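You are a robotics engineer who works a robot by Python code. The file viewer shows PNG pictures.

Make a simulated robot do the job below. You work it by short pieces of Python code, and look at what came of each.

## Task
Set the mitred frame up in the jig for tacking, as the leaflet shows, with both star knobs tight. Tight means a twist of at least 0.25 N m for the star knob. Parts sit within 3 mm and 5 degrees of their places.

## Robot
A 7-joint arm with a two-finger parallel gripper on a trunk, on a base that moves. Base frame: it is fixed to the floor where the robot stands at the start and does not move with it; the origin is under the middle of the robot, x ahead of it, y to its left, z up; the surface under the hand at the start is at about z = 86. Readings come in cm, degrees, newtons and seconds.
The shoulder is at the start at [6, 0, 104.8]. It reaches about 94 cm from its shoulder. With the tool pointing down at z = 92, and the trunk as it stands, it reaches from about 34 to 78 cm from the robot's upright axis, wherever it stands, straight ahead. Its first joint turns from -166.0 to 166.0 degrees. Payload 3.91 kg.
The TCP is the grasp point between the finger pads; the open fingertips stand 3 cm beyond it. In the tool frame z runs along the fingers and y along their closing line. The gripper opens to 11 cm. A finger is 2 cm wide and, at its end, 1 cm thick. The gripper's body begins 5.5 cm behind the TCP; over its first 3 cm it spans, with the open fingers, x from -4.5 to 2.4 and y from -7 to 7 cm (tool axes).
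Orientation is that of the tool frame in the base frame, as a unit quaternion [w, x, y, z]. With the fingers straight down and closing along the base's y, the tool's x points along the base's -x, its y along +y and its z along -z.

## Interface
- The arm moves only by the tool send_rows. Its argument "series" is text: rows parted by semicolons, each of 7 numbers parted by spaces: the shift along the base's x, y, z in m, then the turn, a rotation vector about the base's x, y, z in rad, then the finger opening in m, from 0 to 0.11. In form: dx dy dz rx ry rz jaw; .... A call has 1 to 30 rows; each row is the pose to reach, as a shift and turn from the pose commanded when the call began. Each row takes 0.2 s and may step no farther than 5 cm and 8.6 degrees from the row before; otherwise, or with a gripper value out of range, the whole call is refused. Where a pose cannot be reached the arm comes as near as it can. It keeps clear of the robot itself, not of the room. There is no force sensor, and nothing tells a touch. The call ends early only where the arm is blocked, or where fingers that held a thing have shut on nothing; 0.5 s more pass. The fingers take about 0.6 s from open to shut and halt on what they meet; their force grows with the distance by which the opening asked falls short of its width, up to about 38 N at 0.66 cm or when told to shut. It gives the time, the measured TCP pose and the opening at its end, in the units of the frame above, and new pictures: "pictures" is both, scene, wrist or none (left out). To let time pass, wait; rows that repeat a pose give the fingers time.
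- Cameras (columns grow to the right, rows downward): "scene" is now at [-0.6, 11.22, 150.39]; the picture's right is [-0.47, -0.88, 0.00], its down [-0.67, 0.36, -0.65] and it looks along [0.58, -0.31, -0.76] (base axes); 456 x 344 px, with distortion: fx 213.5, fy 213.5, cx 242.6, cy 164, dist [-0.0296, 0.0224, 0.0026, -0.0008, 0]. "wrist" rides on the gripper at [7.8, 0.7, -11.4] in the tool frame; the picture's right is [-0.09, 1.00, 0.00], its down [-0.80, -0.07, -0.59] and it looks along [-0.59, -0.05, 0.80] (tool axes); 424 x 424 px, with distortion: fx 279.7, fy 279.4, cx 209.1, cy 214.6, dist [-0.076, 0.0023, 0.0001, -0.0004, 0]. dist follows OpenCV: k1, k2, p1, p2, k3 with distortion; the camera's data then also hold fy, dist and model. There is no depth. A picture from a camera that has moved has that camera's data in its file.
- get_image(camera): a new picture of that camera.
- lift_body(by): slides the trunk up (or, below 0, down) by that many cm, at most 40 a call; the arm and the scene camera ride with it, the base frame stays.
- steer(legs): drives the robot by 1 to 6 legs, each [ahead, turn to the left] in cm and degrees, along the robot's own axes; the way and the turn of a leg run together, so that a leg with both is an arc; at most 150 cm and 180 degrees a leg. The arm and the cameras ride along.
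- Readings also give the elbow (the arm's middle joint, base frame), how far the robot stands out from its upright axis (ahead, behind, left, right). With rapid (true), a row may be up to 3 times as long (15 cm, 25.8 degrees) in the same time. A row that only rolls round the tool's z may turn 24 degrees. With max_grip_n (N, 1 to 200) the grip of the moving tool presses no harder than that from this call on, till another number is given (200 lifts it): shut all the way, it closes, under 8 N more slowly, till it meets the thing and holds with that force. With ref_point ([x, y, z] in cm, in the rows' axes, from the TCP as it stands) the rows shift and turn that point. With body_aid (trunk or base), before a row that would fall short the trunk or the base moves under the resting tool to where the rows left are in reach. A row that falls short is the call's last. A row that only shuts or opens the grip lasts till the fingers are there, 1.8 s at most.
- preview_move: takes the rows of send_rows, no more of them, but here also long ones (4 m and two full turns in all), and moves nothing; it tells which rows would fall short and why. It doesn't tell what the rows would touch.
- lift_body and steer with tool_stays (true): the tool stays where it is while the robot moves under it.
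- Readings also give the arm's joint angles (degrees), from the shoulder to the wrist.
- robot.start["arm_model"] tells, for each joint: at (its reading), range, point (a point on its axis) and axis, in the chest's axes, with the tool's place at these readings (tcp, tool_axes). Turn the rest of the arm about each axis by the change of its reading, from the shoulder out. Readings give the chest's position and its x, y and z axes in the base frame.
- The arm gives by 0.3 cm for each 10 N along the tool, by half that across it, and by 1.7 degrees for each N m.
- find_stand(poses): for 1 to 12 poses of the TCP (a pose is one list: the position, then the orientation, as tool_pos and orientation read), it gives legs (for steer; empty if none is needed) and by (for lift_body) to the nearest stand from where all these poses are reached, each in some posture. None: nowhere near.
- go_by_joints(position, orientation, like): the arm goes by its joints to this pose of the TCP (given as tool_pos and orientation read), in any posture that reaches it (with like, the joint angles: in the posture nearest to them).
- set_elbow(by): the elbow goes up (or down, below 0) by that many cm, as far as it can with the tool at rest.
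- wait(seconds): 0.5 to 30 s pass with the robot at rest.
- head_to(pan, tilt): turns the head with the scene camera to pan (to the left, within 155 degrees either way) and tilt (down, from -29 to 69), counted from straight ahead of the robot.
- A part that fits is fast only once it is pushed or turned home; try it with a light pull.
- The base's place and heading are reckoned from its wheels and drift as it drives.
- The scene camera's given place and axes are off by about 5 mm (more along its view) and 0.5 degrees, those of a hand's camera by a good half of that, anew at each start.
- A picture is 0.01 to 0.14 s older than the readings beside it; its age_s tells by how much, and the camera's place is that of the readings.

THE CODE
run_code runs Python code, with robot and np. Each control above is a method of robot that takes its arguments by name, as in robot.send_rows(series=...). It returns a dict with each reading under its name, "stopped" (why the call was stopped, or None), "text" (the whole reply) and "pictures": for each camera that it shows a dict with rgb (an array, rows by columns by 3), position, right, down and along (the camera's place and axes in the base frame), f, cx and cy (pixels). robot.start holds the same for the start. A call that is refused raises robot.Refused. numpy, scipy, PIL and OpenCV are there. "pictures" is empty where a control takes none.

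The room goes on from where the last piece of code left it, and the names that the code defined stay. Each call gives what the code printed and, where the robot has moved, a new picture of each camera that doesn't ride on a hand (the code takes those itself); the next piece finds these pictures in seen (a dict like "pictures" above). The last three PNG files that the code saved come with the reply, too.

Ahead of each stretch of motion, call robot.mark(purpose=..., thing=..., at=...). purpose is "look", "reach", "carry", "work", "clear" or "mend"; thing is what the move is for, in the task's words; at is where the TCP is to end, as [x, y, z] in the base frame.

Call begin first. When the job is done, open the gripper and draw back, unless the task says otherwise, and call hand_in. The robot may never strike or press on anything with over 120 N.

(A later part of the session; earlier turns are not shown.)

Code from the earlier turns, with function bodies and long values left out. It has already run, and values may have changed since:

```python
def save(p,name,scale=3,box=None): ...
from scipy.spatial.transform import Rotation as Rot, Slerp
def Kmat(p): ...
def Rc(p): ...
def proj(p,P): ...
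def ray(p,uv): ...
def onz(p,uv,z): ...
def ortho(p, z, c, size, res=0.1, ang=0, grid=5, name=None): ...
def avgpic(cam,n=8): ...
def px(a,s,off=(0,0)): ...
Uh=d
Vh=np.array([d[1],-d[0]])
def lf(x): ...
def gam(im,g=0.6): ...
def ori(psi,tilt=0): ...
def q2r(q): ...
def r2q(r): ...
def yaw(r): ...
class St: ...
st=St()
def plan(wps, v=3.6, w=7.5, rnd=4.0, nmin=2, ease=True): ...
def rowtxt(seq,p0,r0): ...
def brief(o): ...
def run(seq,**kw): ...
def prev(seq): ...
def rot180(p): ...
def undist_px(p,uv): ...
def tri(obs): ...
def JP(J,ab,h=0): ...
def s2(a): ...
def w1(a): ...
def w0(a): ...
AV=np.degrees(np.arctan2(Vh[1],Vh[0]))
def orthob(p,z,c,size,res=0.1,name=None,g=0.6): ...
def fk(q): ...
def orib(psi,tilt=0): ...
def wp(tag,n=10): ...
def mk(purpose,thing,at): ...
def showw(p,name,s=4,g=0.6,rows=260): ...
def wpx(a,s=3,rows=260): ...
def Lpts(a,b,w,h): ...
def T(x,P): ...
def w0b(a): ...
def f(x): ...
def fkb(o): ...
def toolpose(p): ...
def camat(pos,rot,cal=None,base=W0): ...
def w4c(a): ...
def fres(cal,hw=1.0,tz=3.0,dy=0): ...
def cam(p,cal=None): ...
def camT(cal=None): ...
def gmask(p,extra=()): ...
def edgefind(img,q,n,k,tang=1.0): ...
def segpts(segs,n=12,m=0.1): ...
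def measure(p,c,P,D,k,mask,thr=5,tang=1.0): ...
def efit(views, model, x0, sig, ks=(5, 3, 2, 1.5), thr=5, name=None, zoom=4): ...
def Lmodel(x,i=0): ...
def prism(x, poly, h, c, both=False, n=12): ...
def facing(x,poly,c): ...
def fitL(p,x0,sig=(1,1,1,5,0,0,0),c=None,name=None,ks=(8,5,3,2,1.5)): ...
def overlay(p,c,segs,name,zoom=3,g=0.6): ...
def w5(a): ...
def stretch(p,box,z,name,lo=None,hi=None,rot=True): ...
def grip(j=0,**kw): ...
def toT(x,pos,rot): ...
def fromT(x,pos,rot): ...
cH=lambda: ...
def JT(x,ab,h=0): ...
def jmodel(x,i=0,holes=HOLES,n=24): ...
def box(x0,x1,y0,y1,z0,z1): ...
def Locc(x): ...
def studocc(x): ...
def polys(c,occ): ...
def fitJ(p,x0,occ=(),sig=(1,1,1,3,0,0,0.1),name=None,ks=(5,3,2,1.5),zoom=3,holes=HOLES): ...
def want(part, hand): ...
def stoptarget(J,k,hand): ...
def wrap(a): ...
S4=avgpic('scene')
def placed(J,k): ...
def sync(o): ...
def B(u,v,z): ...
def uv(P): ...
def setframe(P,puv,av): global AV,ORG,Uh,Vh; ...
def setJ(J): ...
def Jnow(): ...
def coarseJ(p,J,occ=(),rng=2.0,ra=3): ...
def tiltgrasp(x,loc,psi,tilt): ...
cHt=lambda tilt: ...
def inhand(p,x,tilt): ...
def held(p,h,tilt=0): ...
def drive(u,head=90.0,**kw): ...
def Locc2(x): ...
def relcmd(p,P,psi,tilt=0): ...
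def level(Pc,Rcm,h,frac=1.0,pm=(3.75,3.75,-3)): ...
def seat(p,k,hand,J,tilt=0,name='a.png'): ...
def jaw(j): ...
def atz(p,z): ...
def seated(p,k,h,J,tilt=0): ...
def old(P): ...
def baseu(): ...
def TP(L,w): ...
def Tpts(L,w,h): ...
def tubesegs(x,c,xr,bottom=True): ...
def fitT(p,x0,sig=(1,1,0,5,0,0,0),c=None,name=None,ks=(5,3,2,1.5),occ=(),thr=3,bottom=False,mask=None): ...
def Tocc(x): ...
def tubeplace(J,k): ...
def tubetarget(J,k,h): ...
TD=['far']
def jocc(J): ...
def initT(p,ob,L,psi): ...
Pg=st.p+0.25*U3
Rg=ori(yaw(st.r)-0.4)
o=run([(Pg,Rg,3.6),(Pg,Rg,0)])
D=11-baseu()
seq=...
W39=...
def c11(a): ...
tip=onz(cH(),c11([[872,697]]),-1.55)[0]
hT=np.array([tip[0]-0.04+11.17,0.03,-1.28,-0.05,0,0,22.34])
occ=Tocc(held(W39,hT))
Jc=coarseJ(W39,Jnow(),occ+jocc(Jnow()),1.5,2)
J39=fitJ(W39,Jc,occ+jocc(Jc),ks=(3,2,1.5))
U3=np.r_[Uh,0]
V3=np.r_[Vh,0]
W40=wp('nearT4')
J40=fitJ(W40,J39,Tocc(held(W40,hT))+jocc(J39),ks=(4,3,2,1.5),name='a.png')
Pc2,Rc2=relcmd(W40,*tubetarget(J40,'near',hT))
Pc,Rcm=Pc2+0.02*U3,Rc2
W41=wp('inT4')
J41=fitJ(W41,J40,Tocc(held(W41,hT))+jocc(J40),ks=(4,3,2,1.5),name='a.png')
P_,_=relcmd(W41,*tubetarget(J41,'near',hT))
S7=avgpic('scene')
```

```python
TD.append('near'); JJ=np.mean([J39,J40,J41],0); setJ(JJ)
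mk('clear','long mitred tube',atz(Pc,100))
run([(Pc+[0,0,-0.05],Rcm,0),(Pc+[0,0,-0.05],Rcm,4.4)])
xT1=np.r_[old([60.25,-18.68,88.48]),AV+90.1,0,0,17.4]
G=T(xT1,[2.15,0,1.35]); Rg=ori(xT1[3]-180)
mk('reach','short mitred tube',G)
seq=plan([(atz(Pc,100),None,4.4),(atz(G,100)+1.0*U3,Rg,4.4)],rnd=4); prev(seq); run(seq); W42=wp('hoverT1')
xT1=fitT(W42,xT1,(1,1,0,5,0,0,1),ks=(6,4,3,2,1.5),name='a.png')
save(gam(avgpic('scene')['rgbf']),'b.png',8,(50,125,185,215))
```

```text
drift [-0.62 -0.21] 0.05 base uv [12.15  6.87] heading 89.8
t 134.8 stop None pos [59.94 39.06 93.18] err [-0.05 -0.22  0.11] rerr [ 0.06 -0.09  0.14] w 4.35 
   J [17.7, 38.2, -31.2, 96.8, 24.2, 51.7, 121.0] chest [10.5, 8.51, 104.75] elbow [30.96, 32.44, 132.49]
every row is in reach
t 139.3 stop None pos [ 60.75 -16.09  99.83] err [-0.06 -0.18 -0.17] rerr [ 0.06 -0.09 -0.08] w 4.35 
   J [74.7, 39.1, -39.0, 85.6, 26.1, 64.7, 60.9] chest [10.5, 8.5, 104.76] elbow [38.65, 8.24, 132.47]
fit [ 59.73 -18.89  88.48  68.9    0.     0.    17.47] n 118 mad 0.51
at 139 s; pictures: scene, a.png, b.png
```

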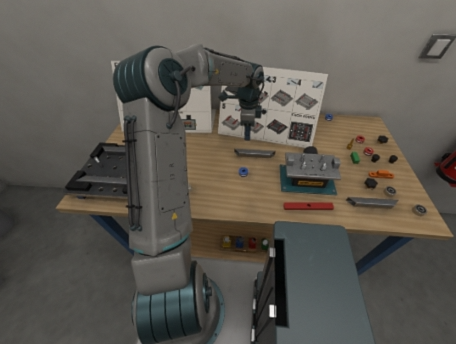

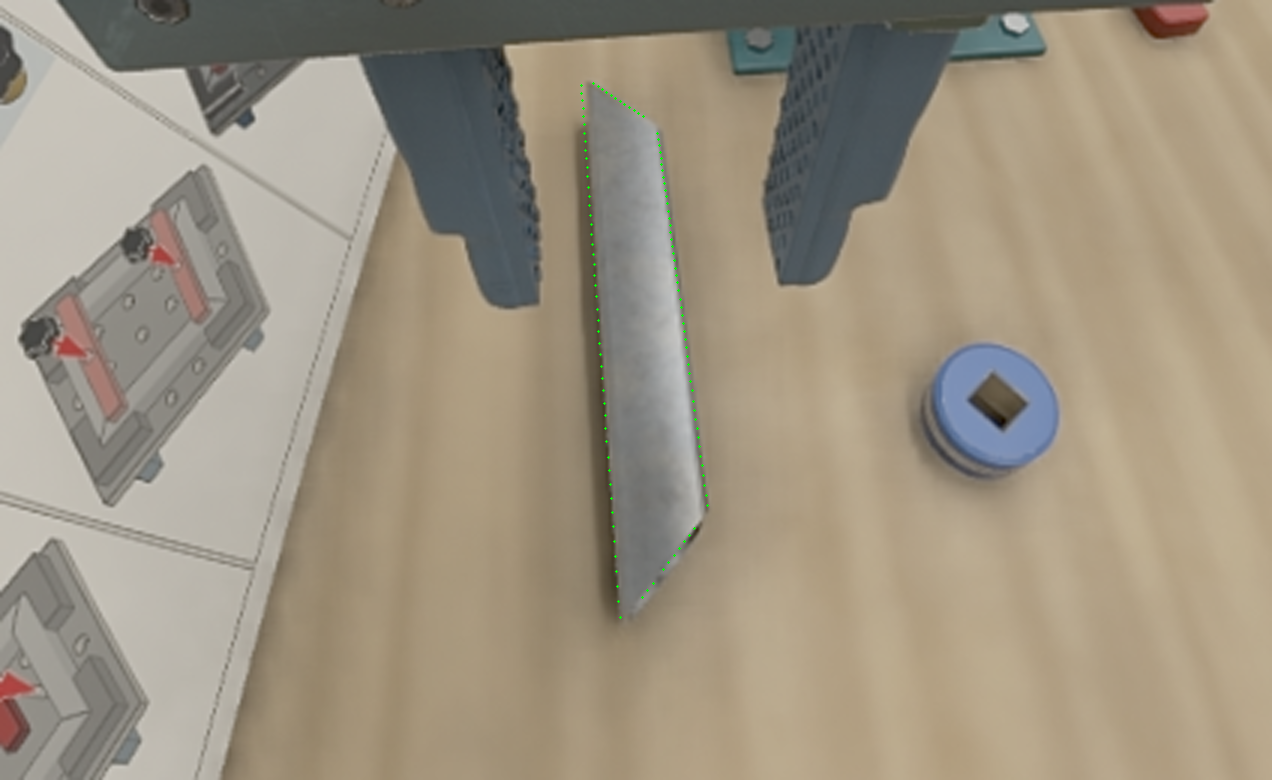

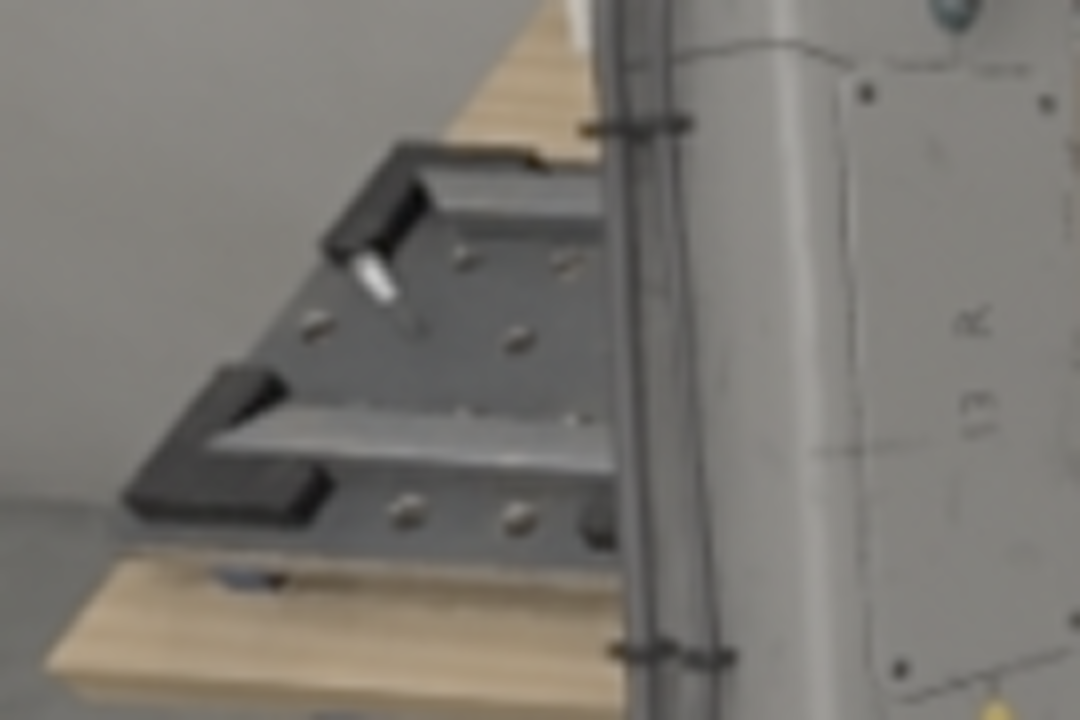

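```python
xT1[6]=17.4; xT1[3]-=0.25
G=T(xT1,[2.15,0,1.4]); Rg=ori(xT1[3]-180); G=G-0.6*atz(toolpose(W42)[0]-st.p,0)
mk('reach','short mitred tube',G)
run(plan([(G+[0,0,4.5],Rg,4.4),(G,Rg,4.4)],v=2.6)); W43=wp('atT1')
xT1b=fitT(W43,xT1,(1,1,0,5,0,0,0),name='a.png',ks=(6,3,2,1.5)); print(inhand(W43,xT1b,0))
```

```text
t 140.9 stop None pos [ 60.37 -16.9   89.76] err [-0.18 -0.06 -0.12] rerr [0.19 0.13 0.16] w 4.35 
   J [78.7, 46.5, -33.7, 89.7, 30.1, 53.3, 56.6] chest [10.51, 8.49, 104.79] elbow [41.23, 6.18, 128.55]
fit [ 59.68 -18.84  88.48  68.95   0.     0.    17.4 ] n 68 mad 0.48
[   2.08    0.08   -1.32 -179.79    0.07   -0.14   17.4 ]
at 141 s; pictures: scene, a.png
```

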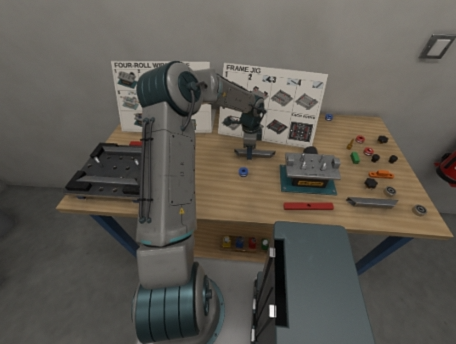

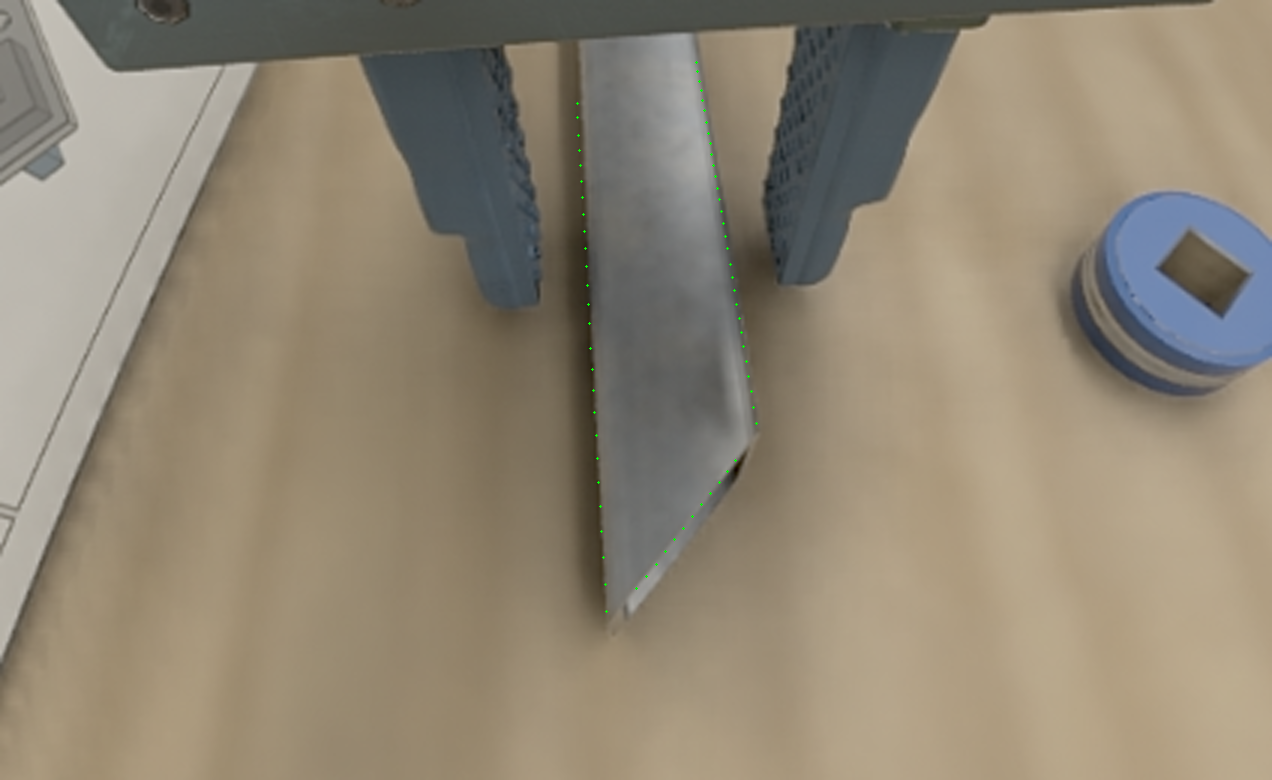

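```python
o=grip(0); assert 2.3<o['width']<2.6
hT=np.array([2.1,0.03,-1.32,180,0,0,17.4])
Pt,psi=tubetarget(JJ,'left',hT); Rt=ori(psi)
mk('carry','short mitred tube',Pt)
seq=plan([(atz(st.p,95),None,0),(B(30,56,101),orib(-45)),(atz(Pt,100.8),Rt),(atz(Pt,98.0),Rt)],rnd=4); prev(seq); run(seq); W44=wp('overT1')
J44=fitJ(W44,JJ,Tocc(held(W44,hT))+jocc(JJ),ks=(6,4,3,2,1.5),name='a.png'); stretch(W44,(185,300,285,390),11,'b.png')
```

```text
t 141.5 stop None pos [ 60.38 -16.9   89.76] err [-0.17 -0.06 -0.12] rerr [0.19 0.13 0.16] w 2.45 
   J [78.6, 46.5, -33.7, 89.6, 30.1, 53.4, 56.7] chest [10.5, 8.49, 104.79] elbow [41.23, 6.18, 128.55]
every row is in reach
t 146.1 stop None pos [66.99 42.41 98.05] err [-0.14 -0.1   0.05] rerr [-0.2   0.16 -0.01] w 2.45 
   J [33.1, 42.6, -12.3, 73.8, 9.0, 64.8, 43.6] chest [10.59, 8.53, 104.74] elbow [36.55, 29.46, 130.31]
fit [ 65.26  32.42  89.35 -21.7    0.     0.     0.8 ] n 184 mad 0.16
at 146 s; pictures: scene, a.png, b.png
```

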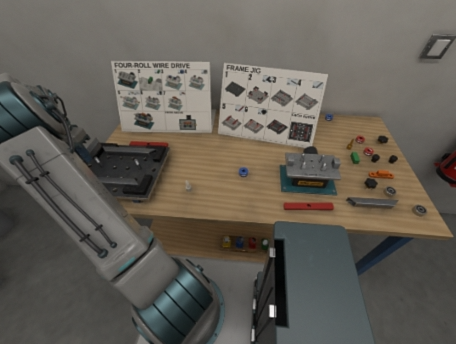

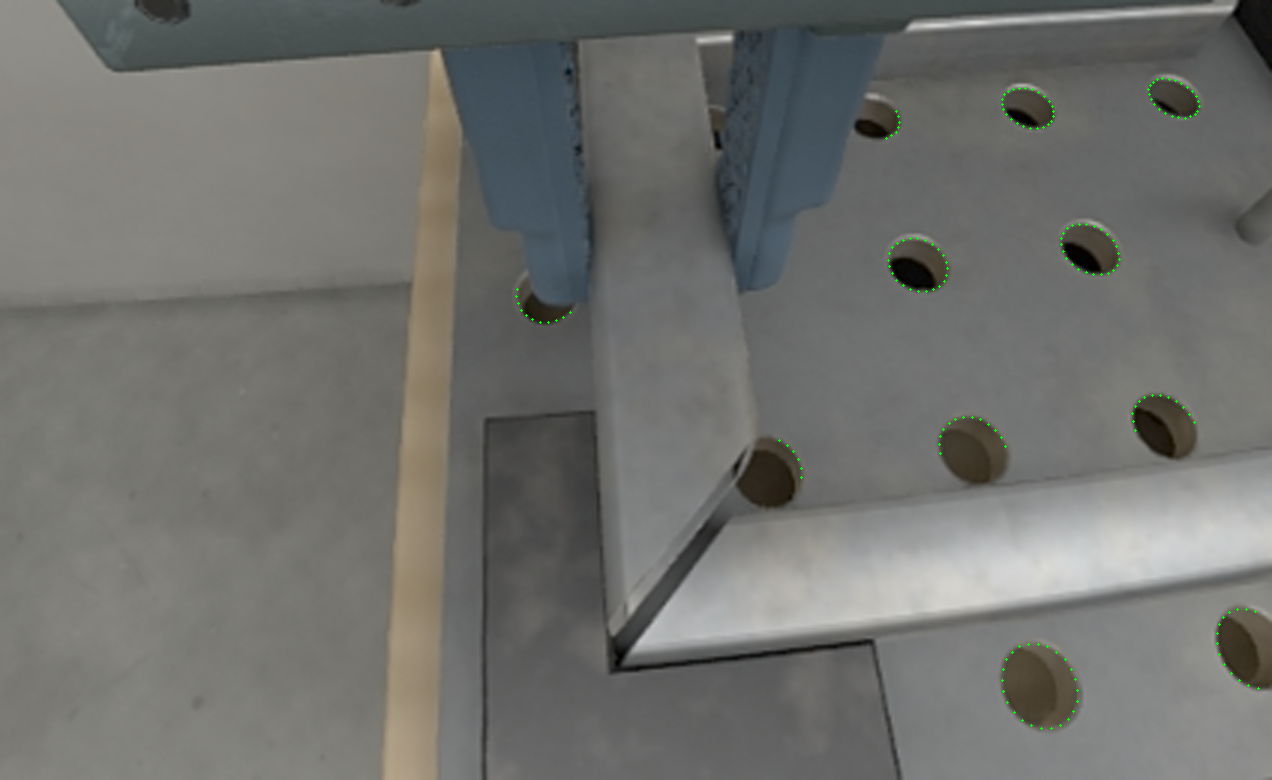

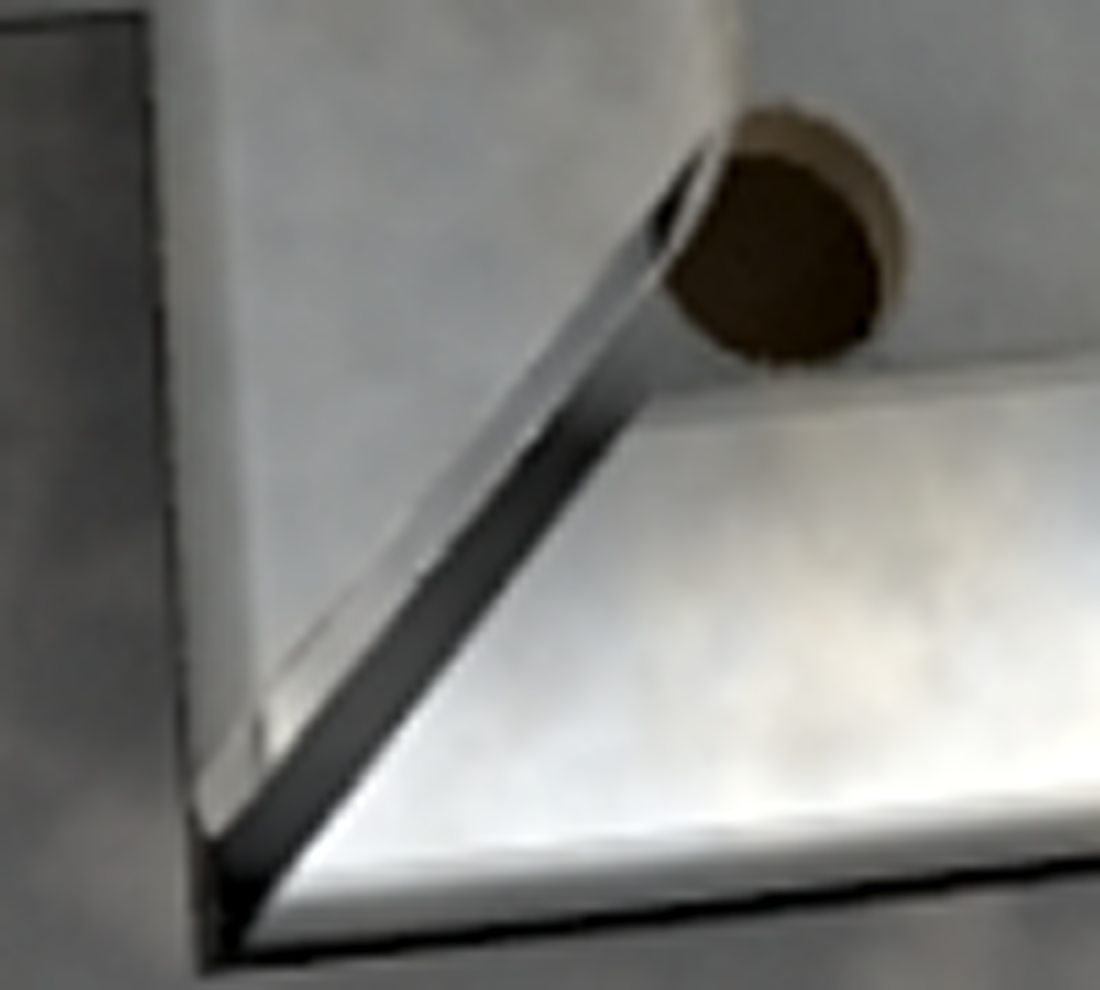

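```python
def c11b(a): return 423-px(a,11,(185,300))
a=onz(cH(),c11b([[270,685],[650,222]]),-1.32); b=onz(cH(),c11b([[280,752],[620,335]]),-3.8); print('held x-y',a[:,0]-a[:,1],b[:,0]-b[:,1],'model',hT[0]-8.7-1.28)
def inJ(J,P): return Rot.from_euler('z',-J[3],degrees=True).apply(P-J[:3])
c=inJ(J44,onz(cam(W44),c11b([[300,860],[615,437]]),J44[2]+2.62)); print('long b-a',c[:,0]-c[:,1])
hT[0]=np.r_[a[:,0]-a[:,1],b[:,0]-b[:,1]].mean()+8.7+1.28
Pc,Rcm=relcmd(W44,*tubetarget(J44,'left',hT)); print(hT)
assert abs(hT[0]-2.1)<0.15
mk('carry','short mitred tube',Pc)
run(plan([(Pc+[0,0,2.85]+0.15*U3,Rcm)],v=1.2)); W45=wp('nearT1')
J45=fitJ(W45,J44,Tocc(held(W45,hT))+jocc(J44),ks=(4,3,2,1.5),name='a.png'); Pc2,Rc2=relcmd(W45,*tubetarget(J45,'left',hT)); print(Pc,Pc2,uv(Pc2)-uv(st.p)); stretch(W45,(185,300,285,390),11,'b.png')
```

```text
held x-y [-7.23 -4.  ] [-7.19 -3.8 ] model -7.88
long b-a [-19.31 -15.59]
to go [-2.27  0.9  -4.77] 0.04
[  4.42   0.03  -1.32 180.     0.     0.    17.4 ]
Traceback (most recent call last):
  File "code59", line 8, in <module>
    assert abs(hT[0]-2.1)<0.15
           ^^^^^^^^^^^^^^^^^^^
AssertionError
at 146 s; pictures: none, as the robot has not moved
```

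```python
print('held x+y',a[:,0]+a[:,1],b[:,0]+b[:,1],'long a+b',c[:,0]+c[:,1])
hT[0]=np.r_[a[:,0]+a[:,1],b[:,0]+b[:,1]].mean()+8.7-1.28
Pc,Rcm=relcmd(W44,*tubetarget(J44,'left',hT)); print(hT)
assert abs(hT[0]-2.1)<0.15
mk('carry','short mitred tube',Pc)
run(plan([(Pc+[0,0,2.85]+0.15*U3,Rcm)],v=1.2)); W45=wp('nearT1')
J45=fitJ(W45,J44,Tocc(held(W45,hT))+jocc(J44),ks=(4,3,2,1.5),name='a.png'); Pc2,Rc2=relcmd(W45,*tubetarget(J45,'left',hT)); print(Pc,Pc2,uv(Pc2)-uv(st.p)); stretch(W45,(185,300,285,390),11,'b.png')
```

```text
held x+y [-5.27 -5.36] [-5.25 -5.35] long a+b [2.36 2.39]
to go [-0.13  0.05 -4.77] 0.04
[  2.11   0.03  -1.32 180.     0.     0.    17.4 ]
t 147.3 stop None pos [67.01 42.6  95.99] err [-0.05 -0.09 -0.09] rerr [-0.32  0.18 -0.05] w 2.45 
   J [33.0, 43.8, -12.1, 75.0, 9.3, 62.5, 43.5] chest [10.59, 8.53, 104.74] elbow [37.06, 29.9, 129.91]
fit [ 65.28  32.44  89.31 -21.72   0.     0.     0.8 ] n 169 mad 0.16
to go [-0.04 -0.1  -2.81] 0.04
[67.   42.55 93.23] [67.02 42.59 93.27] [-0.11  0.  ]
at 147 s; pictures: scene, a.png, b.png
```

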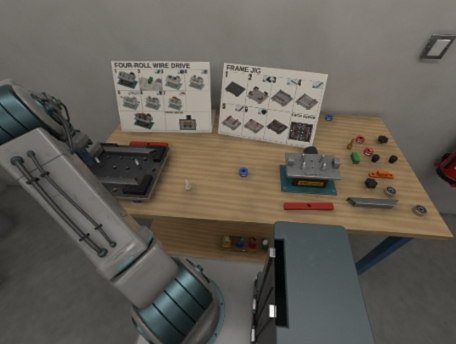

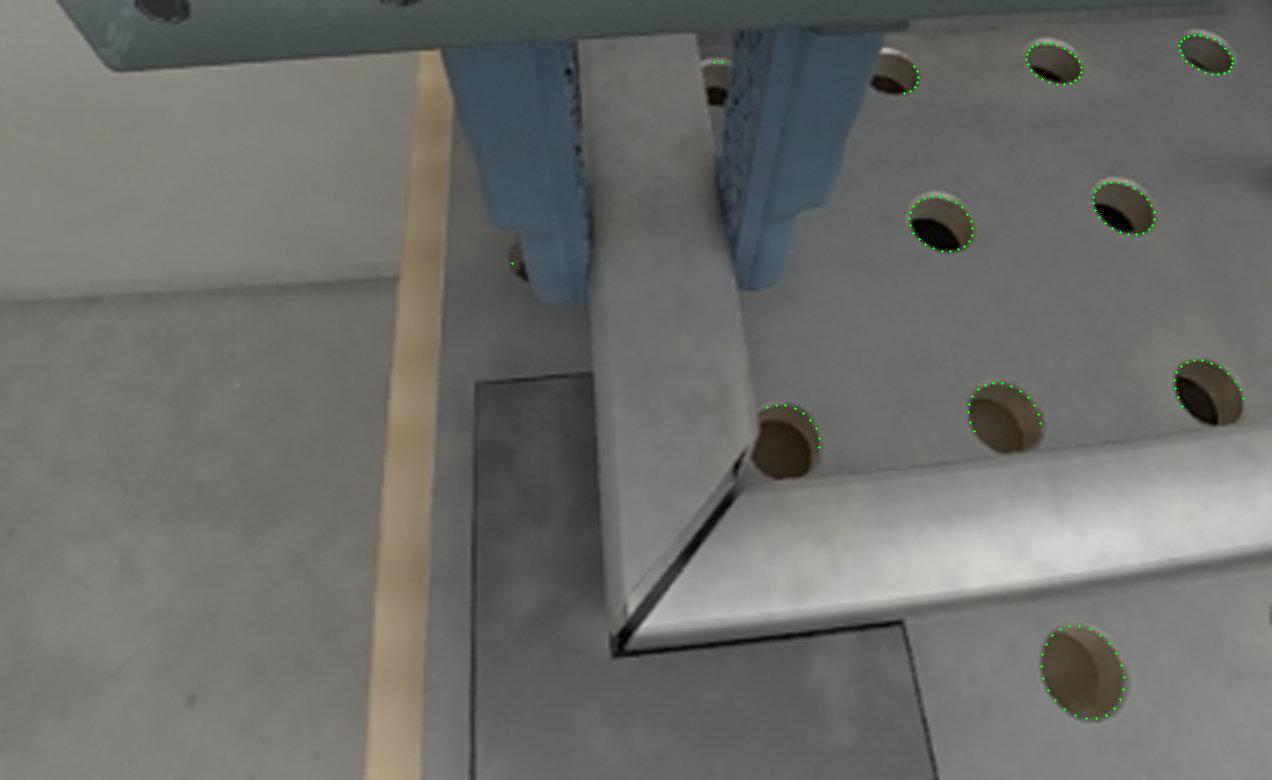

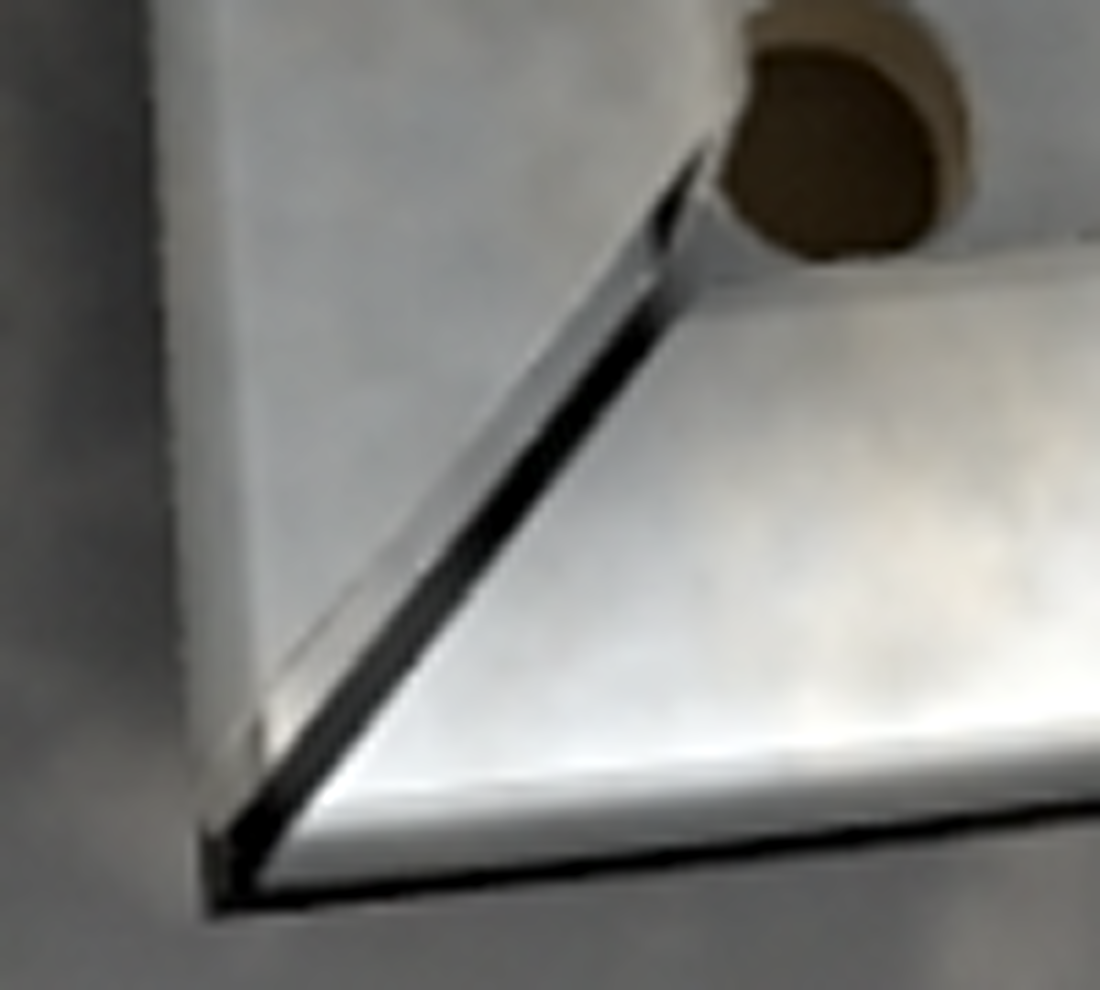

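```python
Pc,Rcm=Pc2.copy(),Rc2
run([(Pc+[0,0,z]+d*U3,Rcm,0) for z,d in ((2.5,.11),(2.2,.06),(1.95,-.04),(1.6,-.05),(1.1,-.04),(0.55,-.02),(0.1,0),(-0.3,0))]); W46=wp('inT1')
J46=fitJ(W46,J45,Tocc(held(W46,hT))+jocc(J45),ks=(4,3,2,1.5),name='a.png'); P_,_=relcmd(W46,*tubetarget(J46,'left',hT)); print(uv(P_)-uv(st.p)); stretch(W46,(185,300,285,390),11,'b.png')
```

```text
t 149.1 stop None pos [66.93 42.46 93.22] err [-0.09 -0.13  0.25] rerr [-0.2   0.16  0.03] w 2.45 
   J [33.1, 45.6, -11.8, 76.8, 9.8, 58.8, 43.0] chest [10.56, 8.52, 104.75] elbow [37.43, 30.31, 128.8]
fit [ 65.37  32.43  89.33 -21.65   0.     0.     0.8 ] n 103 mad 0.15
to go [ 0.07 -0.01  0.06] 0.03
[0.01 0.07]
at 149 s; pictures: scene, a.png, b.png
```

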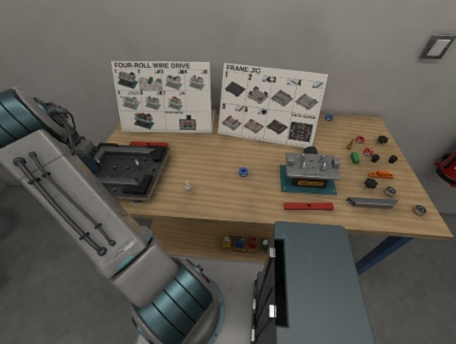

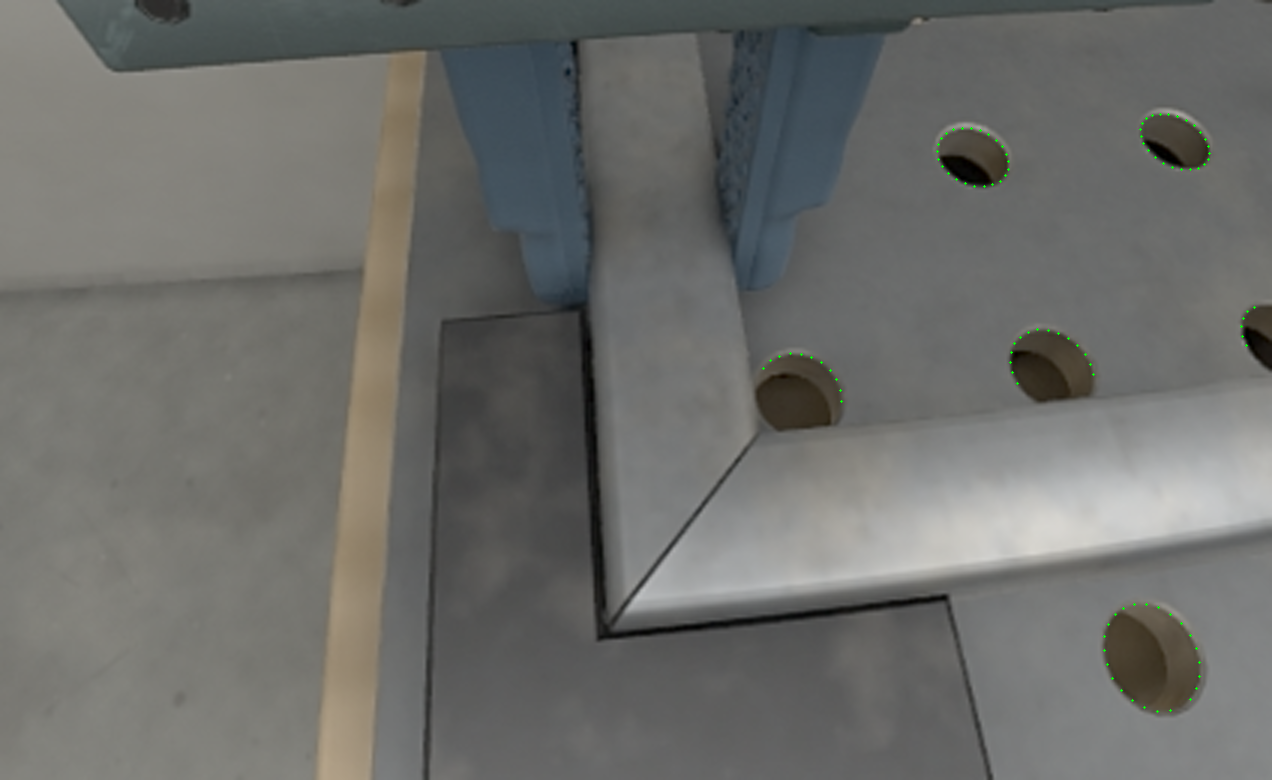

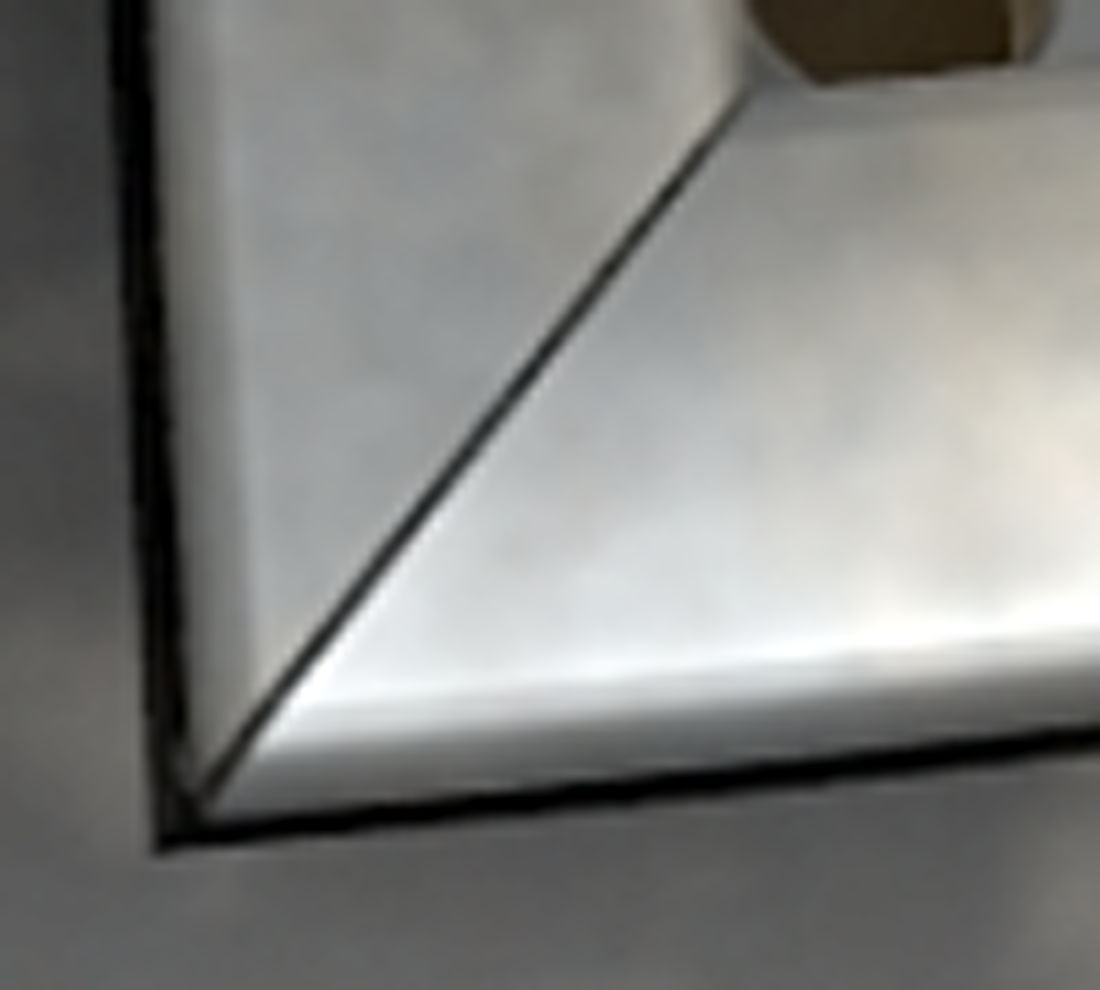

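```python
TD.append('left'); JJ=np.mean([J40,J41,J44,J45,J46],0); setJ(JJ)
xT2=np.r_[B(-35.7,42.5,88.48),AV+90,0,0,17.4]
G=T(xT2,[-2.15,0,1.4]); Rg=ori(xT2[3])
seq=plan([(atz(Pc,100),None,4.4),(B(0,45,104),orib(55)),(atz(G,102)+3*U3,orib(87)),(atz(G,99.5)-U3,Rg,4.4)],rnd=2.5); prev(seq+[(G,Rg,4.4)])
for z in (105,110,115,120,125): print(z,onz(S4,px([[690,555],[862,568],[935,860]],2.5),z)[:,:2].ravel())
```

```text
drift [-0.69 -0.25] 0.05 base uv [12.21  6.92] heading 89.8
every row is in reach
105 [-12.57 -16.59 -28.21 -16.63 -28.22   3.63]
110 [-11.95 -14.01 -25.88 -14.04 -25.88   3.99]
115 [-11.34 -11.42 -23.54 -11.45 -23.54   4.36]
120 [-10.72  -8.83 -21.2   -8.86 -21.2    4.72]
125 [-10.1   -6.25 -18.86  -6.27 -18.87   5.09]
at 149 s; pictures: scene
```

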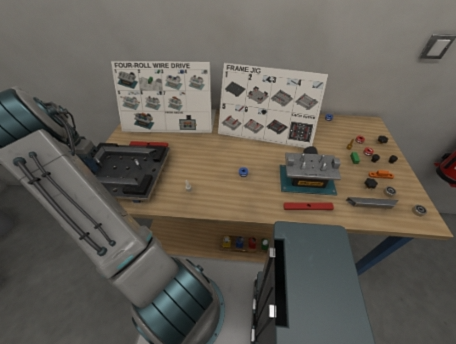

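```python
mk('clear','short mitred tube',atz(Pc,100))
run([(Pc+[0,0,-0.05],Rcm,0),(Pc+[0,0,-0.05],Rcm,4.4)])
mk('reach','short mitred tube',G)
seq=plan([(atz(Pc,100.5),None,4.4),(B(0,44,104),orib(55)),(atz(G,102.5)+6*U3,orib(84)),(atz(G,99.5)-U3,Rg,4.4)],rnd=2.5); run(seq); W47=wp('hoverT2')
xT2=fitT(W47,xT2,(1,1,0,5,0,0,1),ks=(10,6,4,3,2,1.5),name='a.png')
save(gam(avgpic('scene')['rgbf']),'b.png',8,(50,125,185,215))
```

```text
t 149.8 stop None pos [66.92 42.45 93.2 ] err [-0.1  -0.14 -0.02] rerr [-0.09  0.13 -0.31] w 4.43 
   J [33.1, 45.6, -11.8, 76.8, 9.8, 58.8, 43.1] chest [10.57, 8.52, 104.74] elbow [37.43, 30.31, 128.8]
t 157.6 stop None pos [ 24.21 -52.19  99.58] err [-0.15 -0.09  0.08] rerr [ 0.13 -0.19  0.03] w 4.43 
   J [138.6, 53.5, -22.1, 52.5, 18.2, 76.6, -156.9] chest [10.56, 8.52, 104.73] elbow [22.15, -17.42, 124.46]
fit [ 25.47 -49.73  88.48  67.2    0.     0.    17.85] n 91 mad 0.44
at 158 s; pictures: scene, a.png, b.png
```

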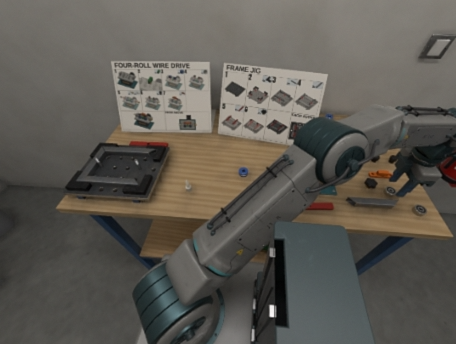

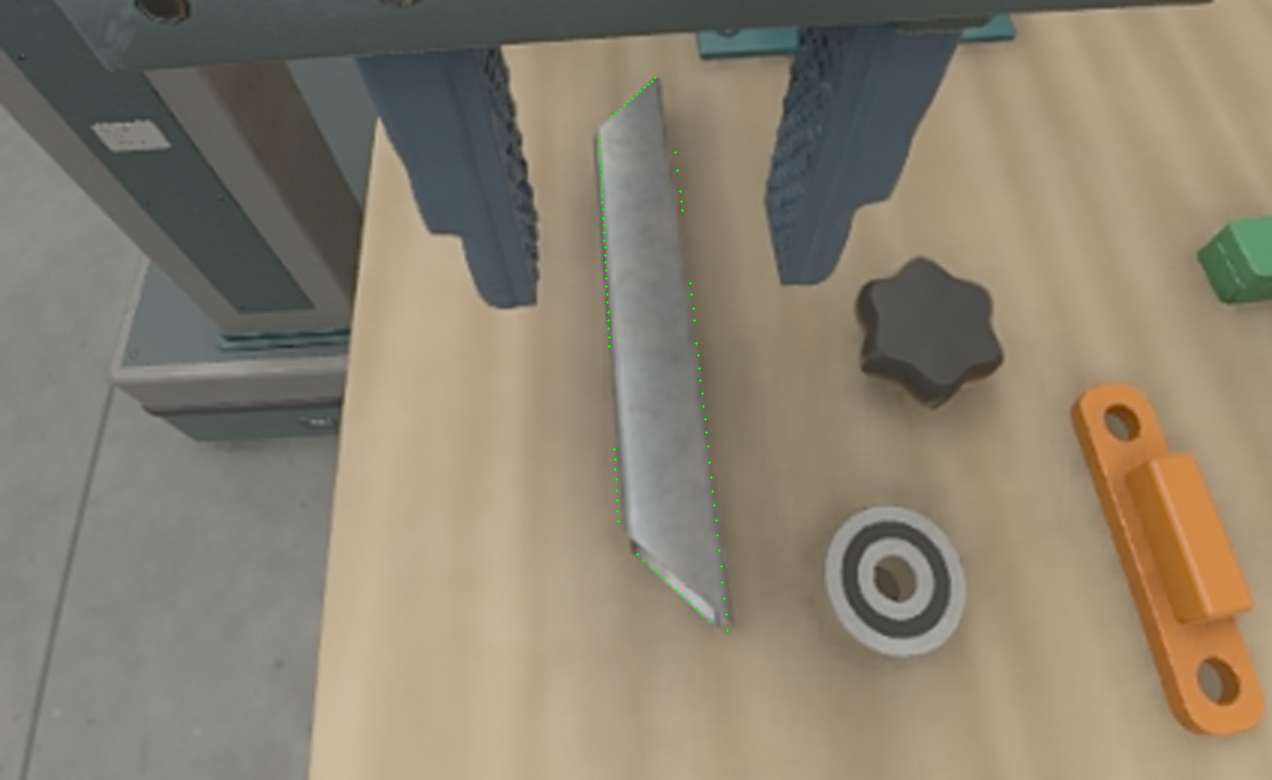

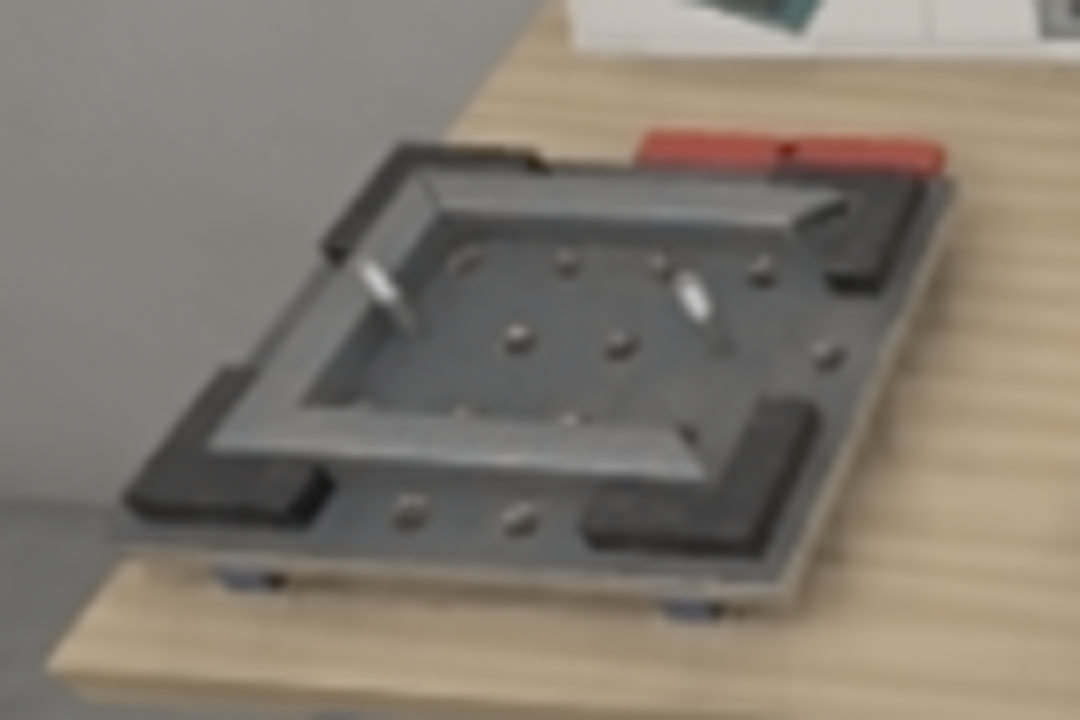

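```python
x0=initT(W47,{0:(732,626),1:(659,76),2:(594,134),3:(624,533)},17.35,AV+90); print(x0)
xT2=fitT(W47,x0,(1,1,0,5,0,0,0),ks=(1.5,1.5),name='b.png'); xT2=(xT2+x0)/2
G=T(xT2,[-2.1,0,1.4]); Rg=ori(xT2[3]); G=G-atz(toolpose(W47)[0]-st.p,0)
mk('reach','short mitred tube',G)
seq=plan([(G+[0,0,4.5],Rg,4.0),(G,Rg,4.0)],v=2.4); prev(seq); run(seq); W48=wp('atT2')
xT2b=fitT(W48,xT2,(1,1,0,5,0,0,0),name='a.png',ks=(4,3,2,1.5)); print(inhand(W48,xT2b,0))
```

```text
[-0.7  -0.54 -0.25  0.08  0.22 -1.14  0.75  1.27]
[ 25.41 -49.72  88.48  68.6    0.     0.    17.35]
fit [ 25.4  -49.63  88.48  68.01   0.     0.    17.35] n 99 mad 0.6
every row is in reach
t 159.3 stop None pos [ 24.77 -51.8   90.03] err [ 0.05 -0.24  0.15] rerr [ 0.16 -0.03 -0.07] w 4.13 
   J [138.0, 57.7, -20.3, 60.2, 19.0, 64.9, -157.7] chest [10.57, 8.5, 104.73] elbow [23.16, -18.63, 122.07]
fit [ 25.52 -49.77  88.48  67.29   0.     0.    17.35] n 63 mad 0.61
[ 2.08  0.04 -1.54 -0.91  0.02  0.05 17.35]
at 159 s; pictures: scene, b.png, a.png
```

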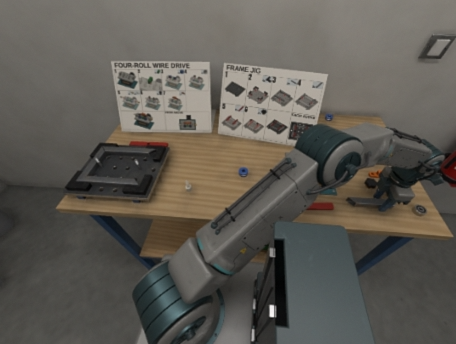

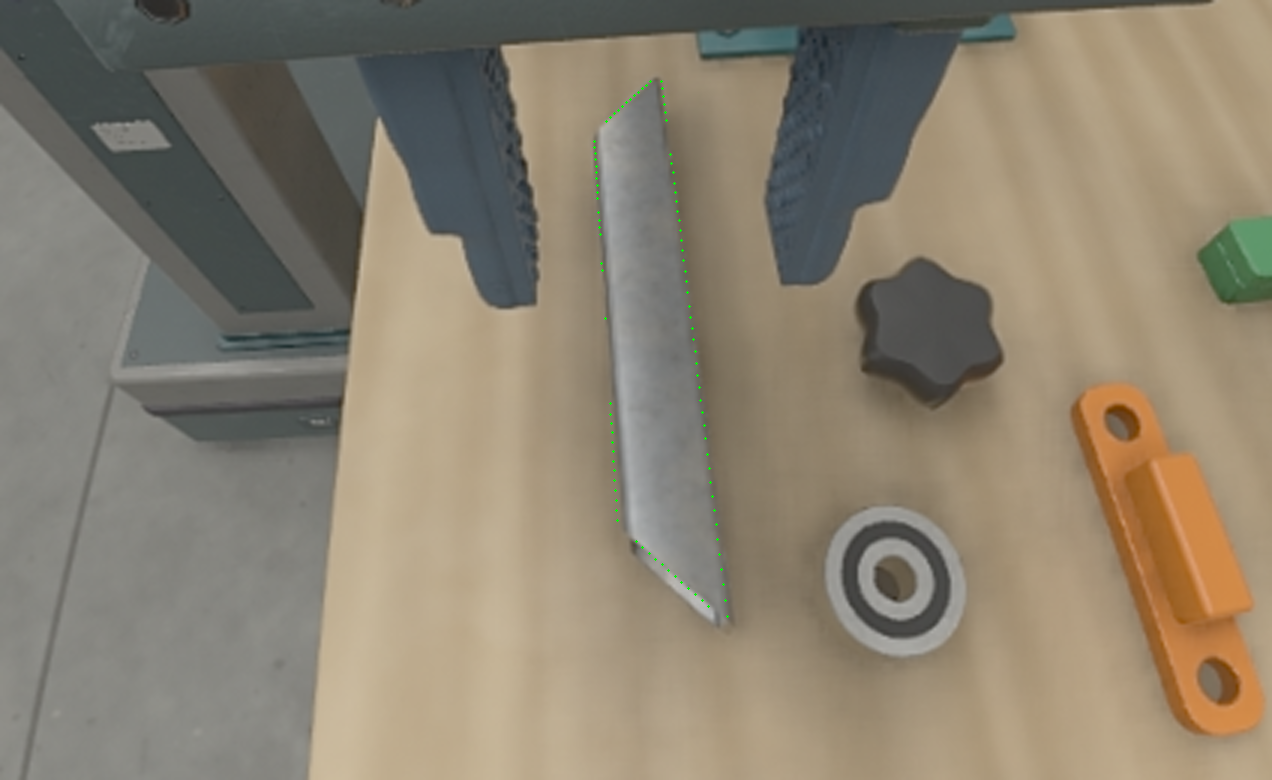

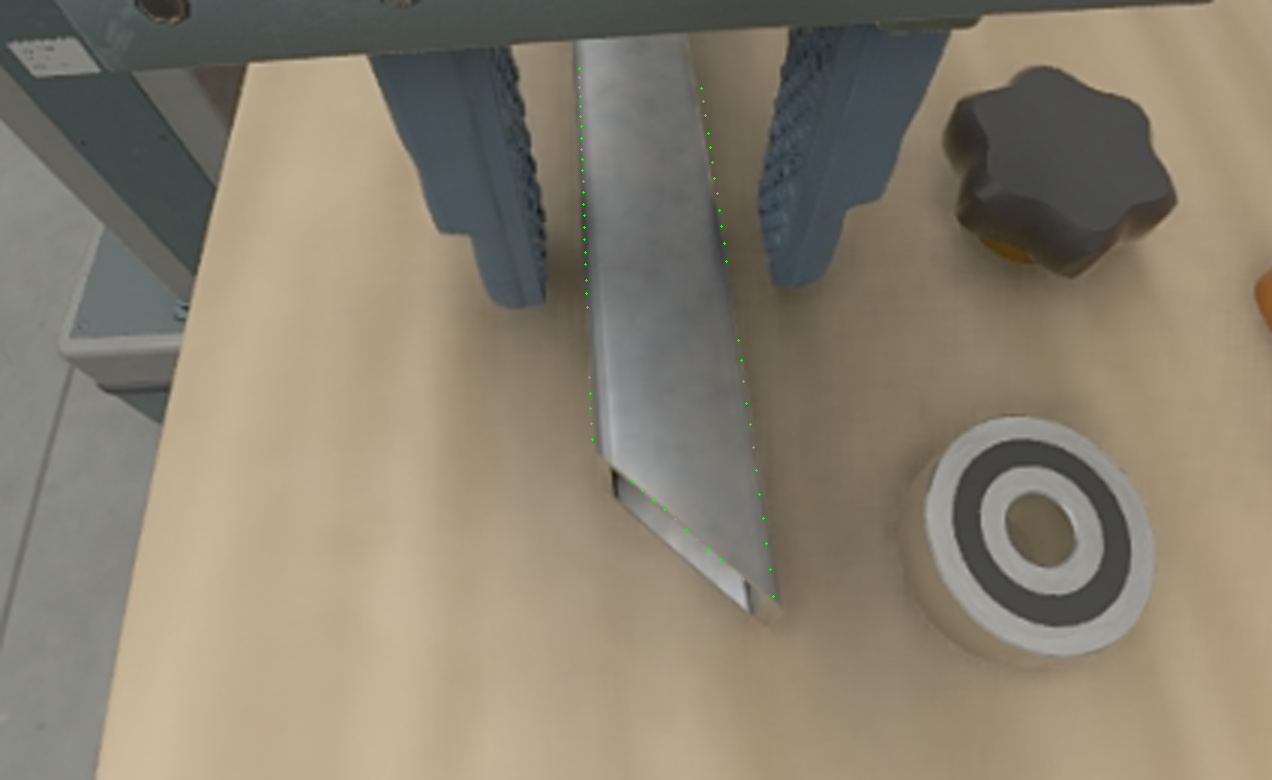

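```python
o=grip(0); assert 2.3<o['width']<2.6
hT=np.array([2.08,0.03,-1.52,0,0,0,17.4])
Pt,psi=tubetarget(JJ,'right',hT); Rt=ori(psi)
mk('carry','short mitred tube',Pt)
seq=plan([(atz(st.p,96),None,0),(B(-28,40.5,102.5),orib(88)),(B(2,42,102.5),orib(62)),(atz(Pt,101),Rt),(atz(Pt,98.1),Rt)],rnd=4); prev(seq); run(seq); W49=wp('overT2')
J49=fitJ(W49,JJ,Tocc(held(W49,hT))+jocc(JJ),ks=(6,4,3,2,1.5),name='a.png'); stretch(W49,(185,300,285,390),11,'b.png')
```

```text
t 159.9 stop None pos [ 24.65 -51.61  89.92] err [-0.07 -0.05  0.04] rerr [ 0.16 -0.03 -0.07] w 2.44 
   J [138.0, 57.7, -20.3, 60.3, 19.0, 64.8, -157.8] chest [10.57, 8.5, 104.73] elbow [23.16, -18.63, 122.07]
every row is in reach
t 166.2 stop None pos [59.68 23.81 98.06] err [-0.05 -0.11 -0.04] rerr [-0.13 -0.09  0.11] w 2.44 
   J [45.1, 24.0, -13.7, 106.3, 7.0, 50.5, 27.3] chest [10.48, 8.44, 104.64] elbow [30.41, 20.69, 137.84]
fit [ 65.38  32.45  89.34 -21.58   0.     0.     0.8 ] n 193 mad 0.16
at 166 s; pictures: scene, a.png, b.png
```

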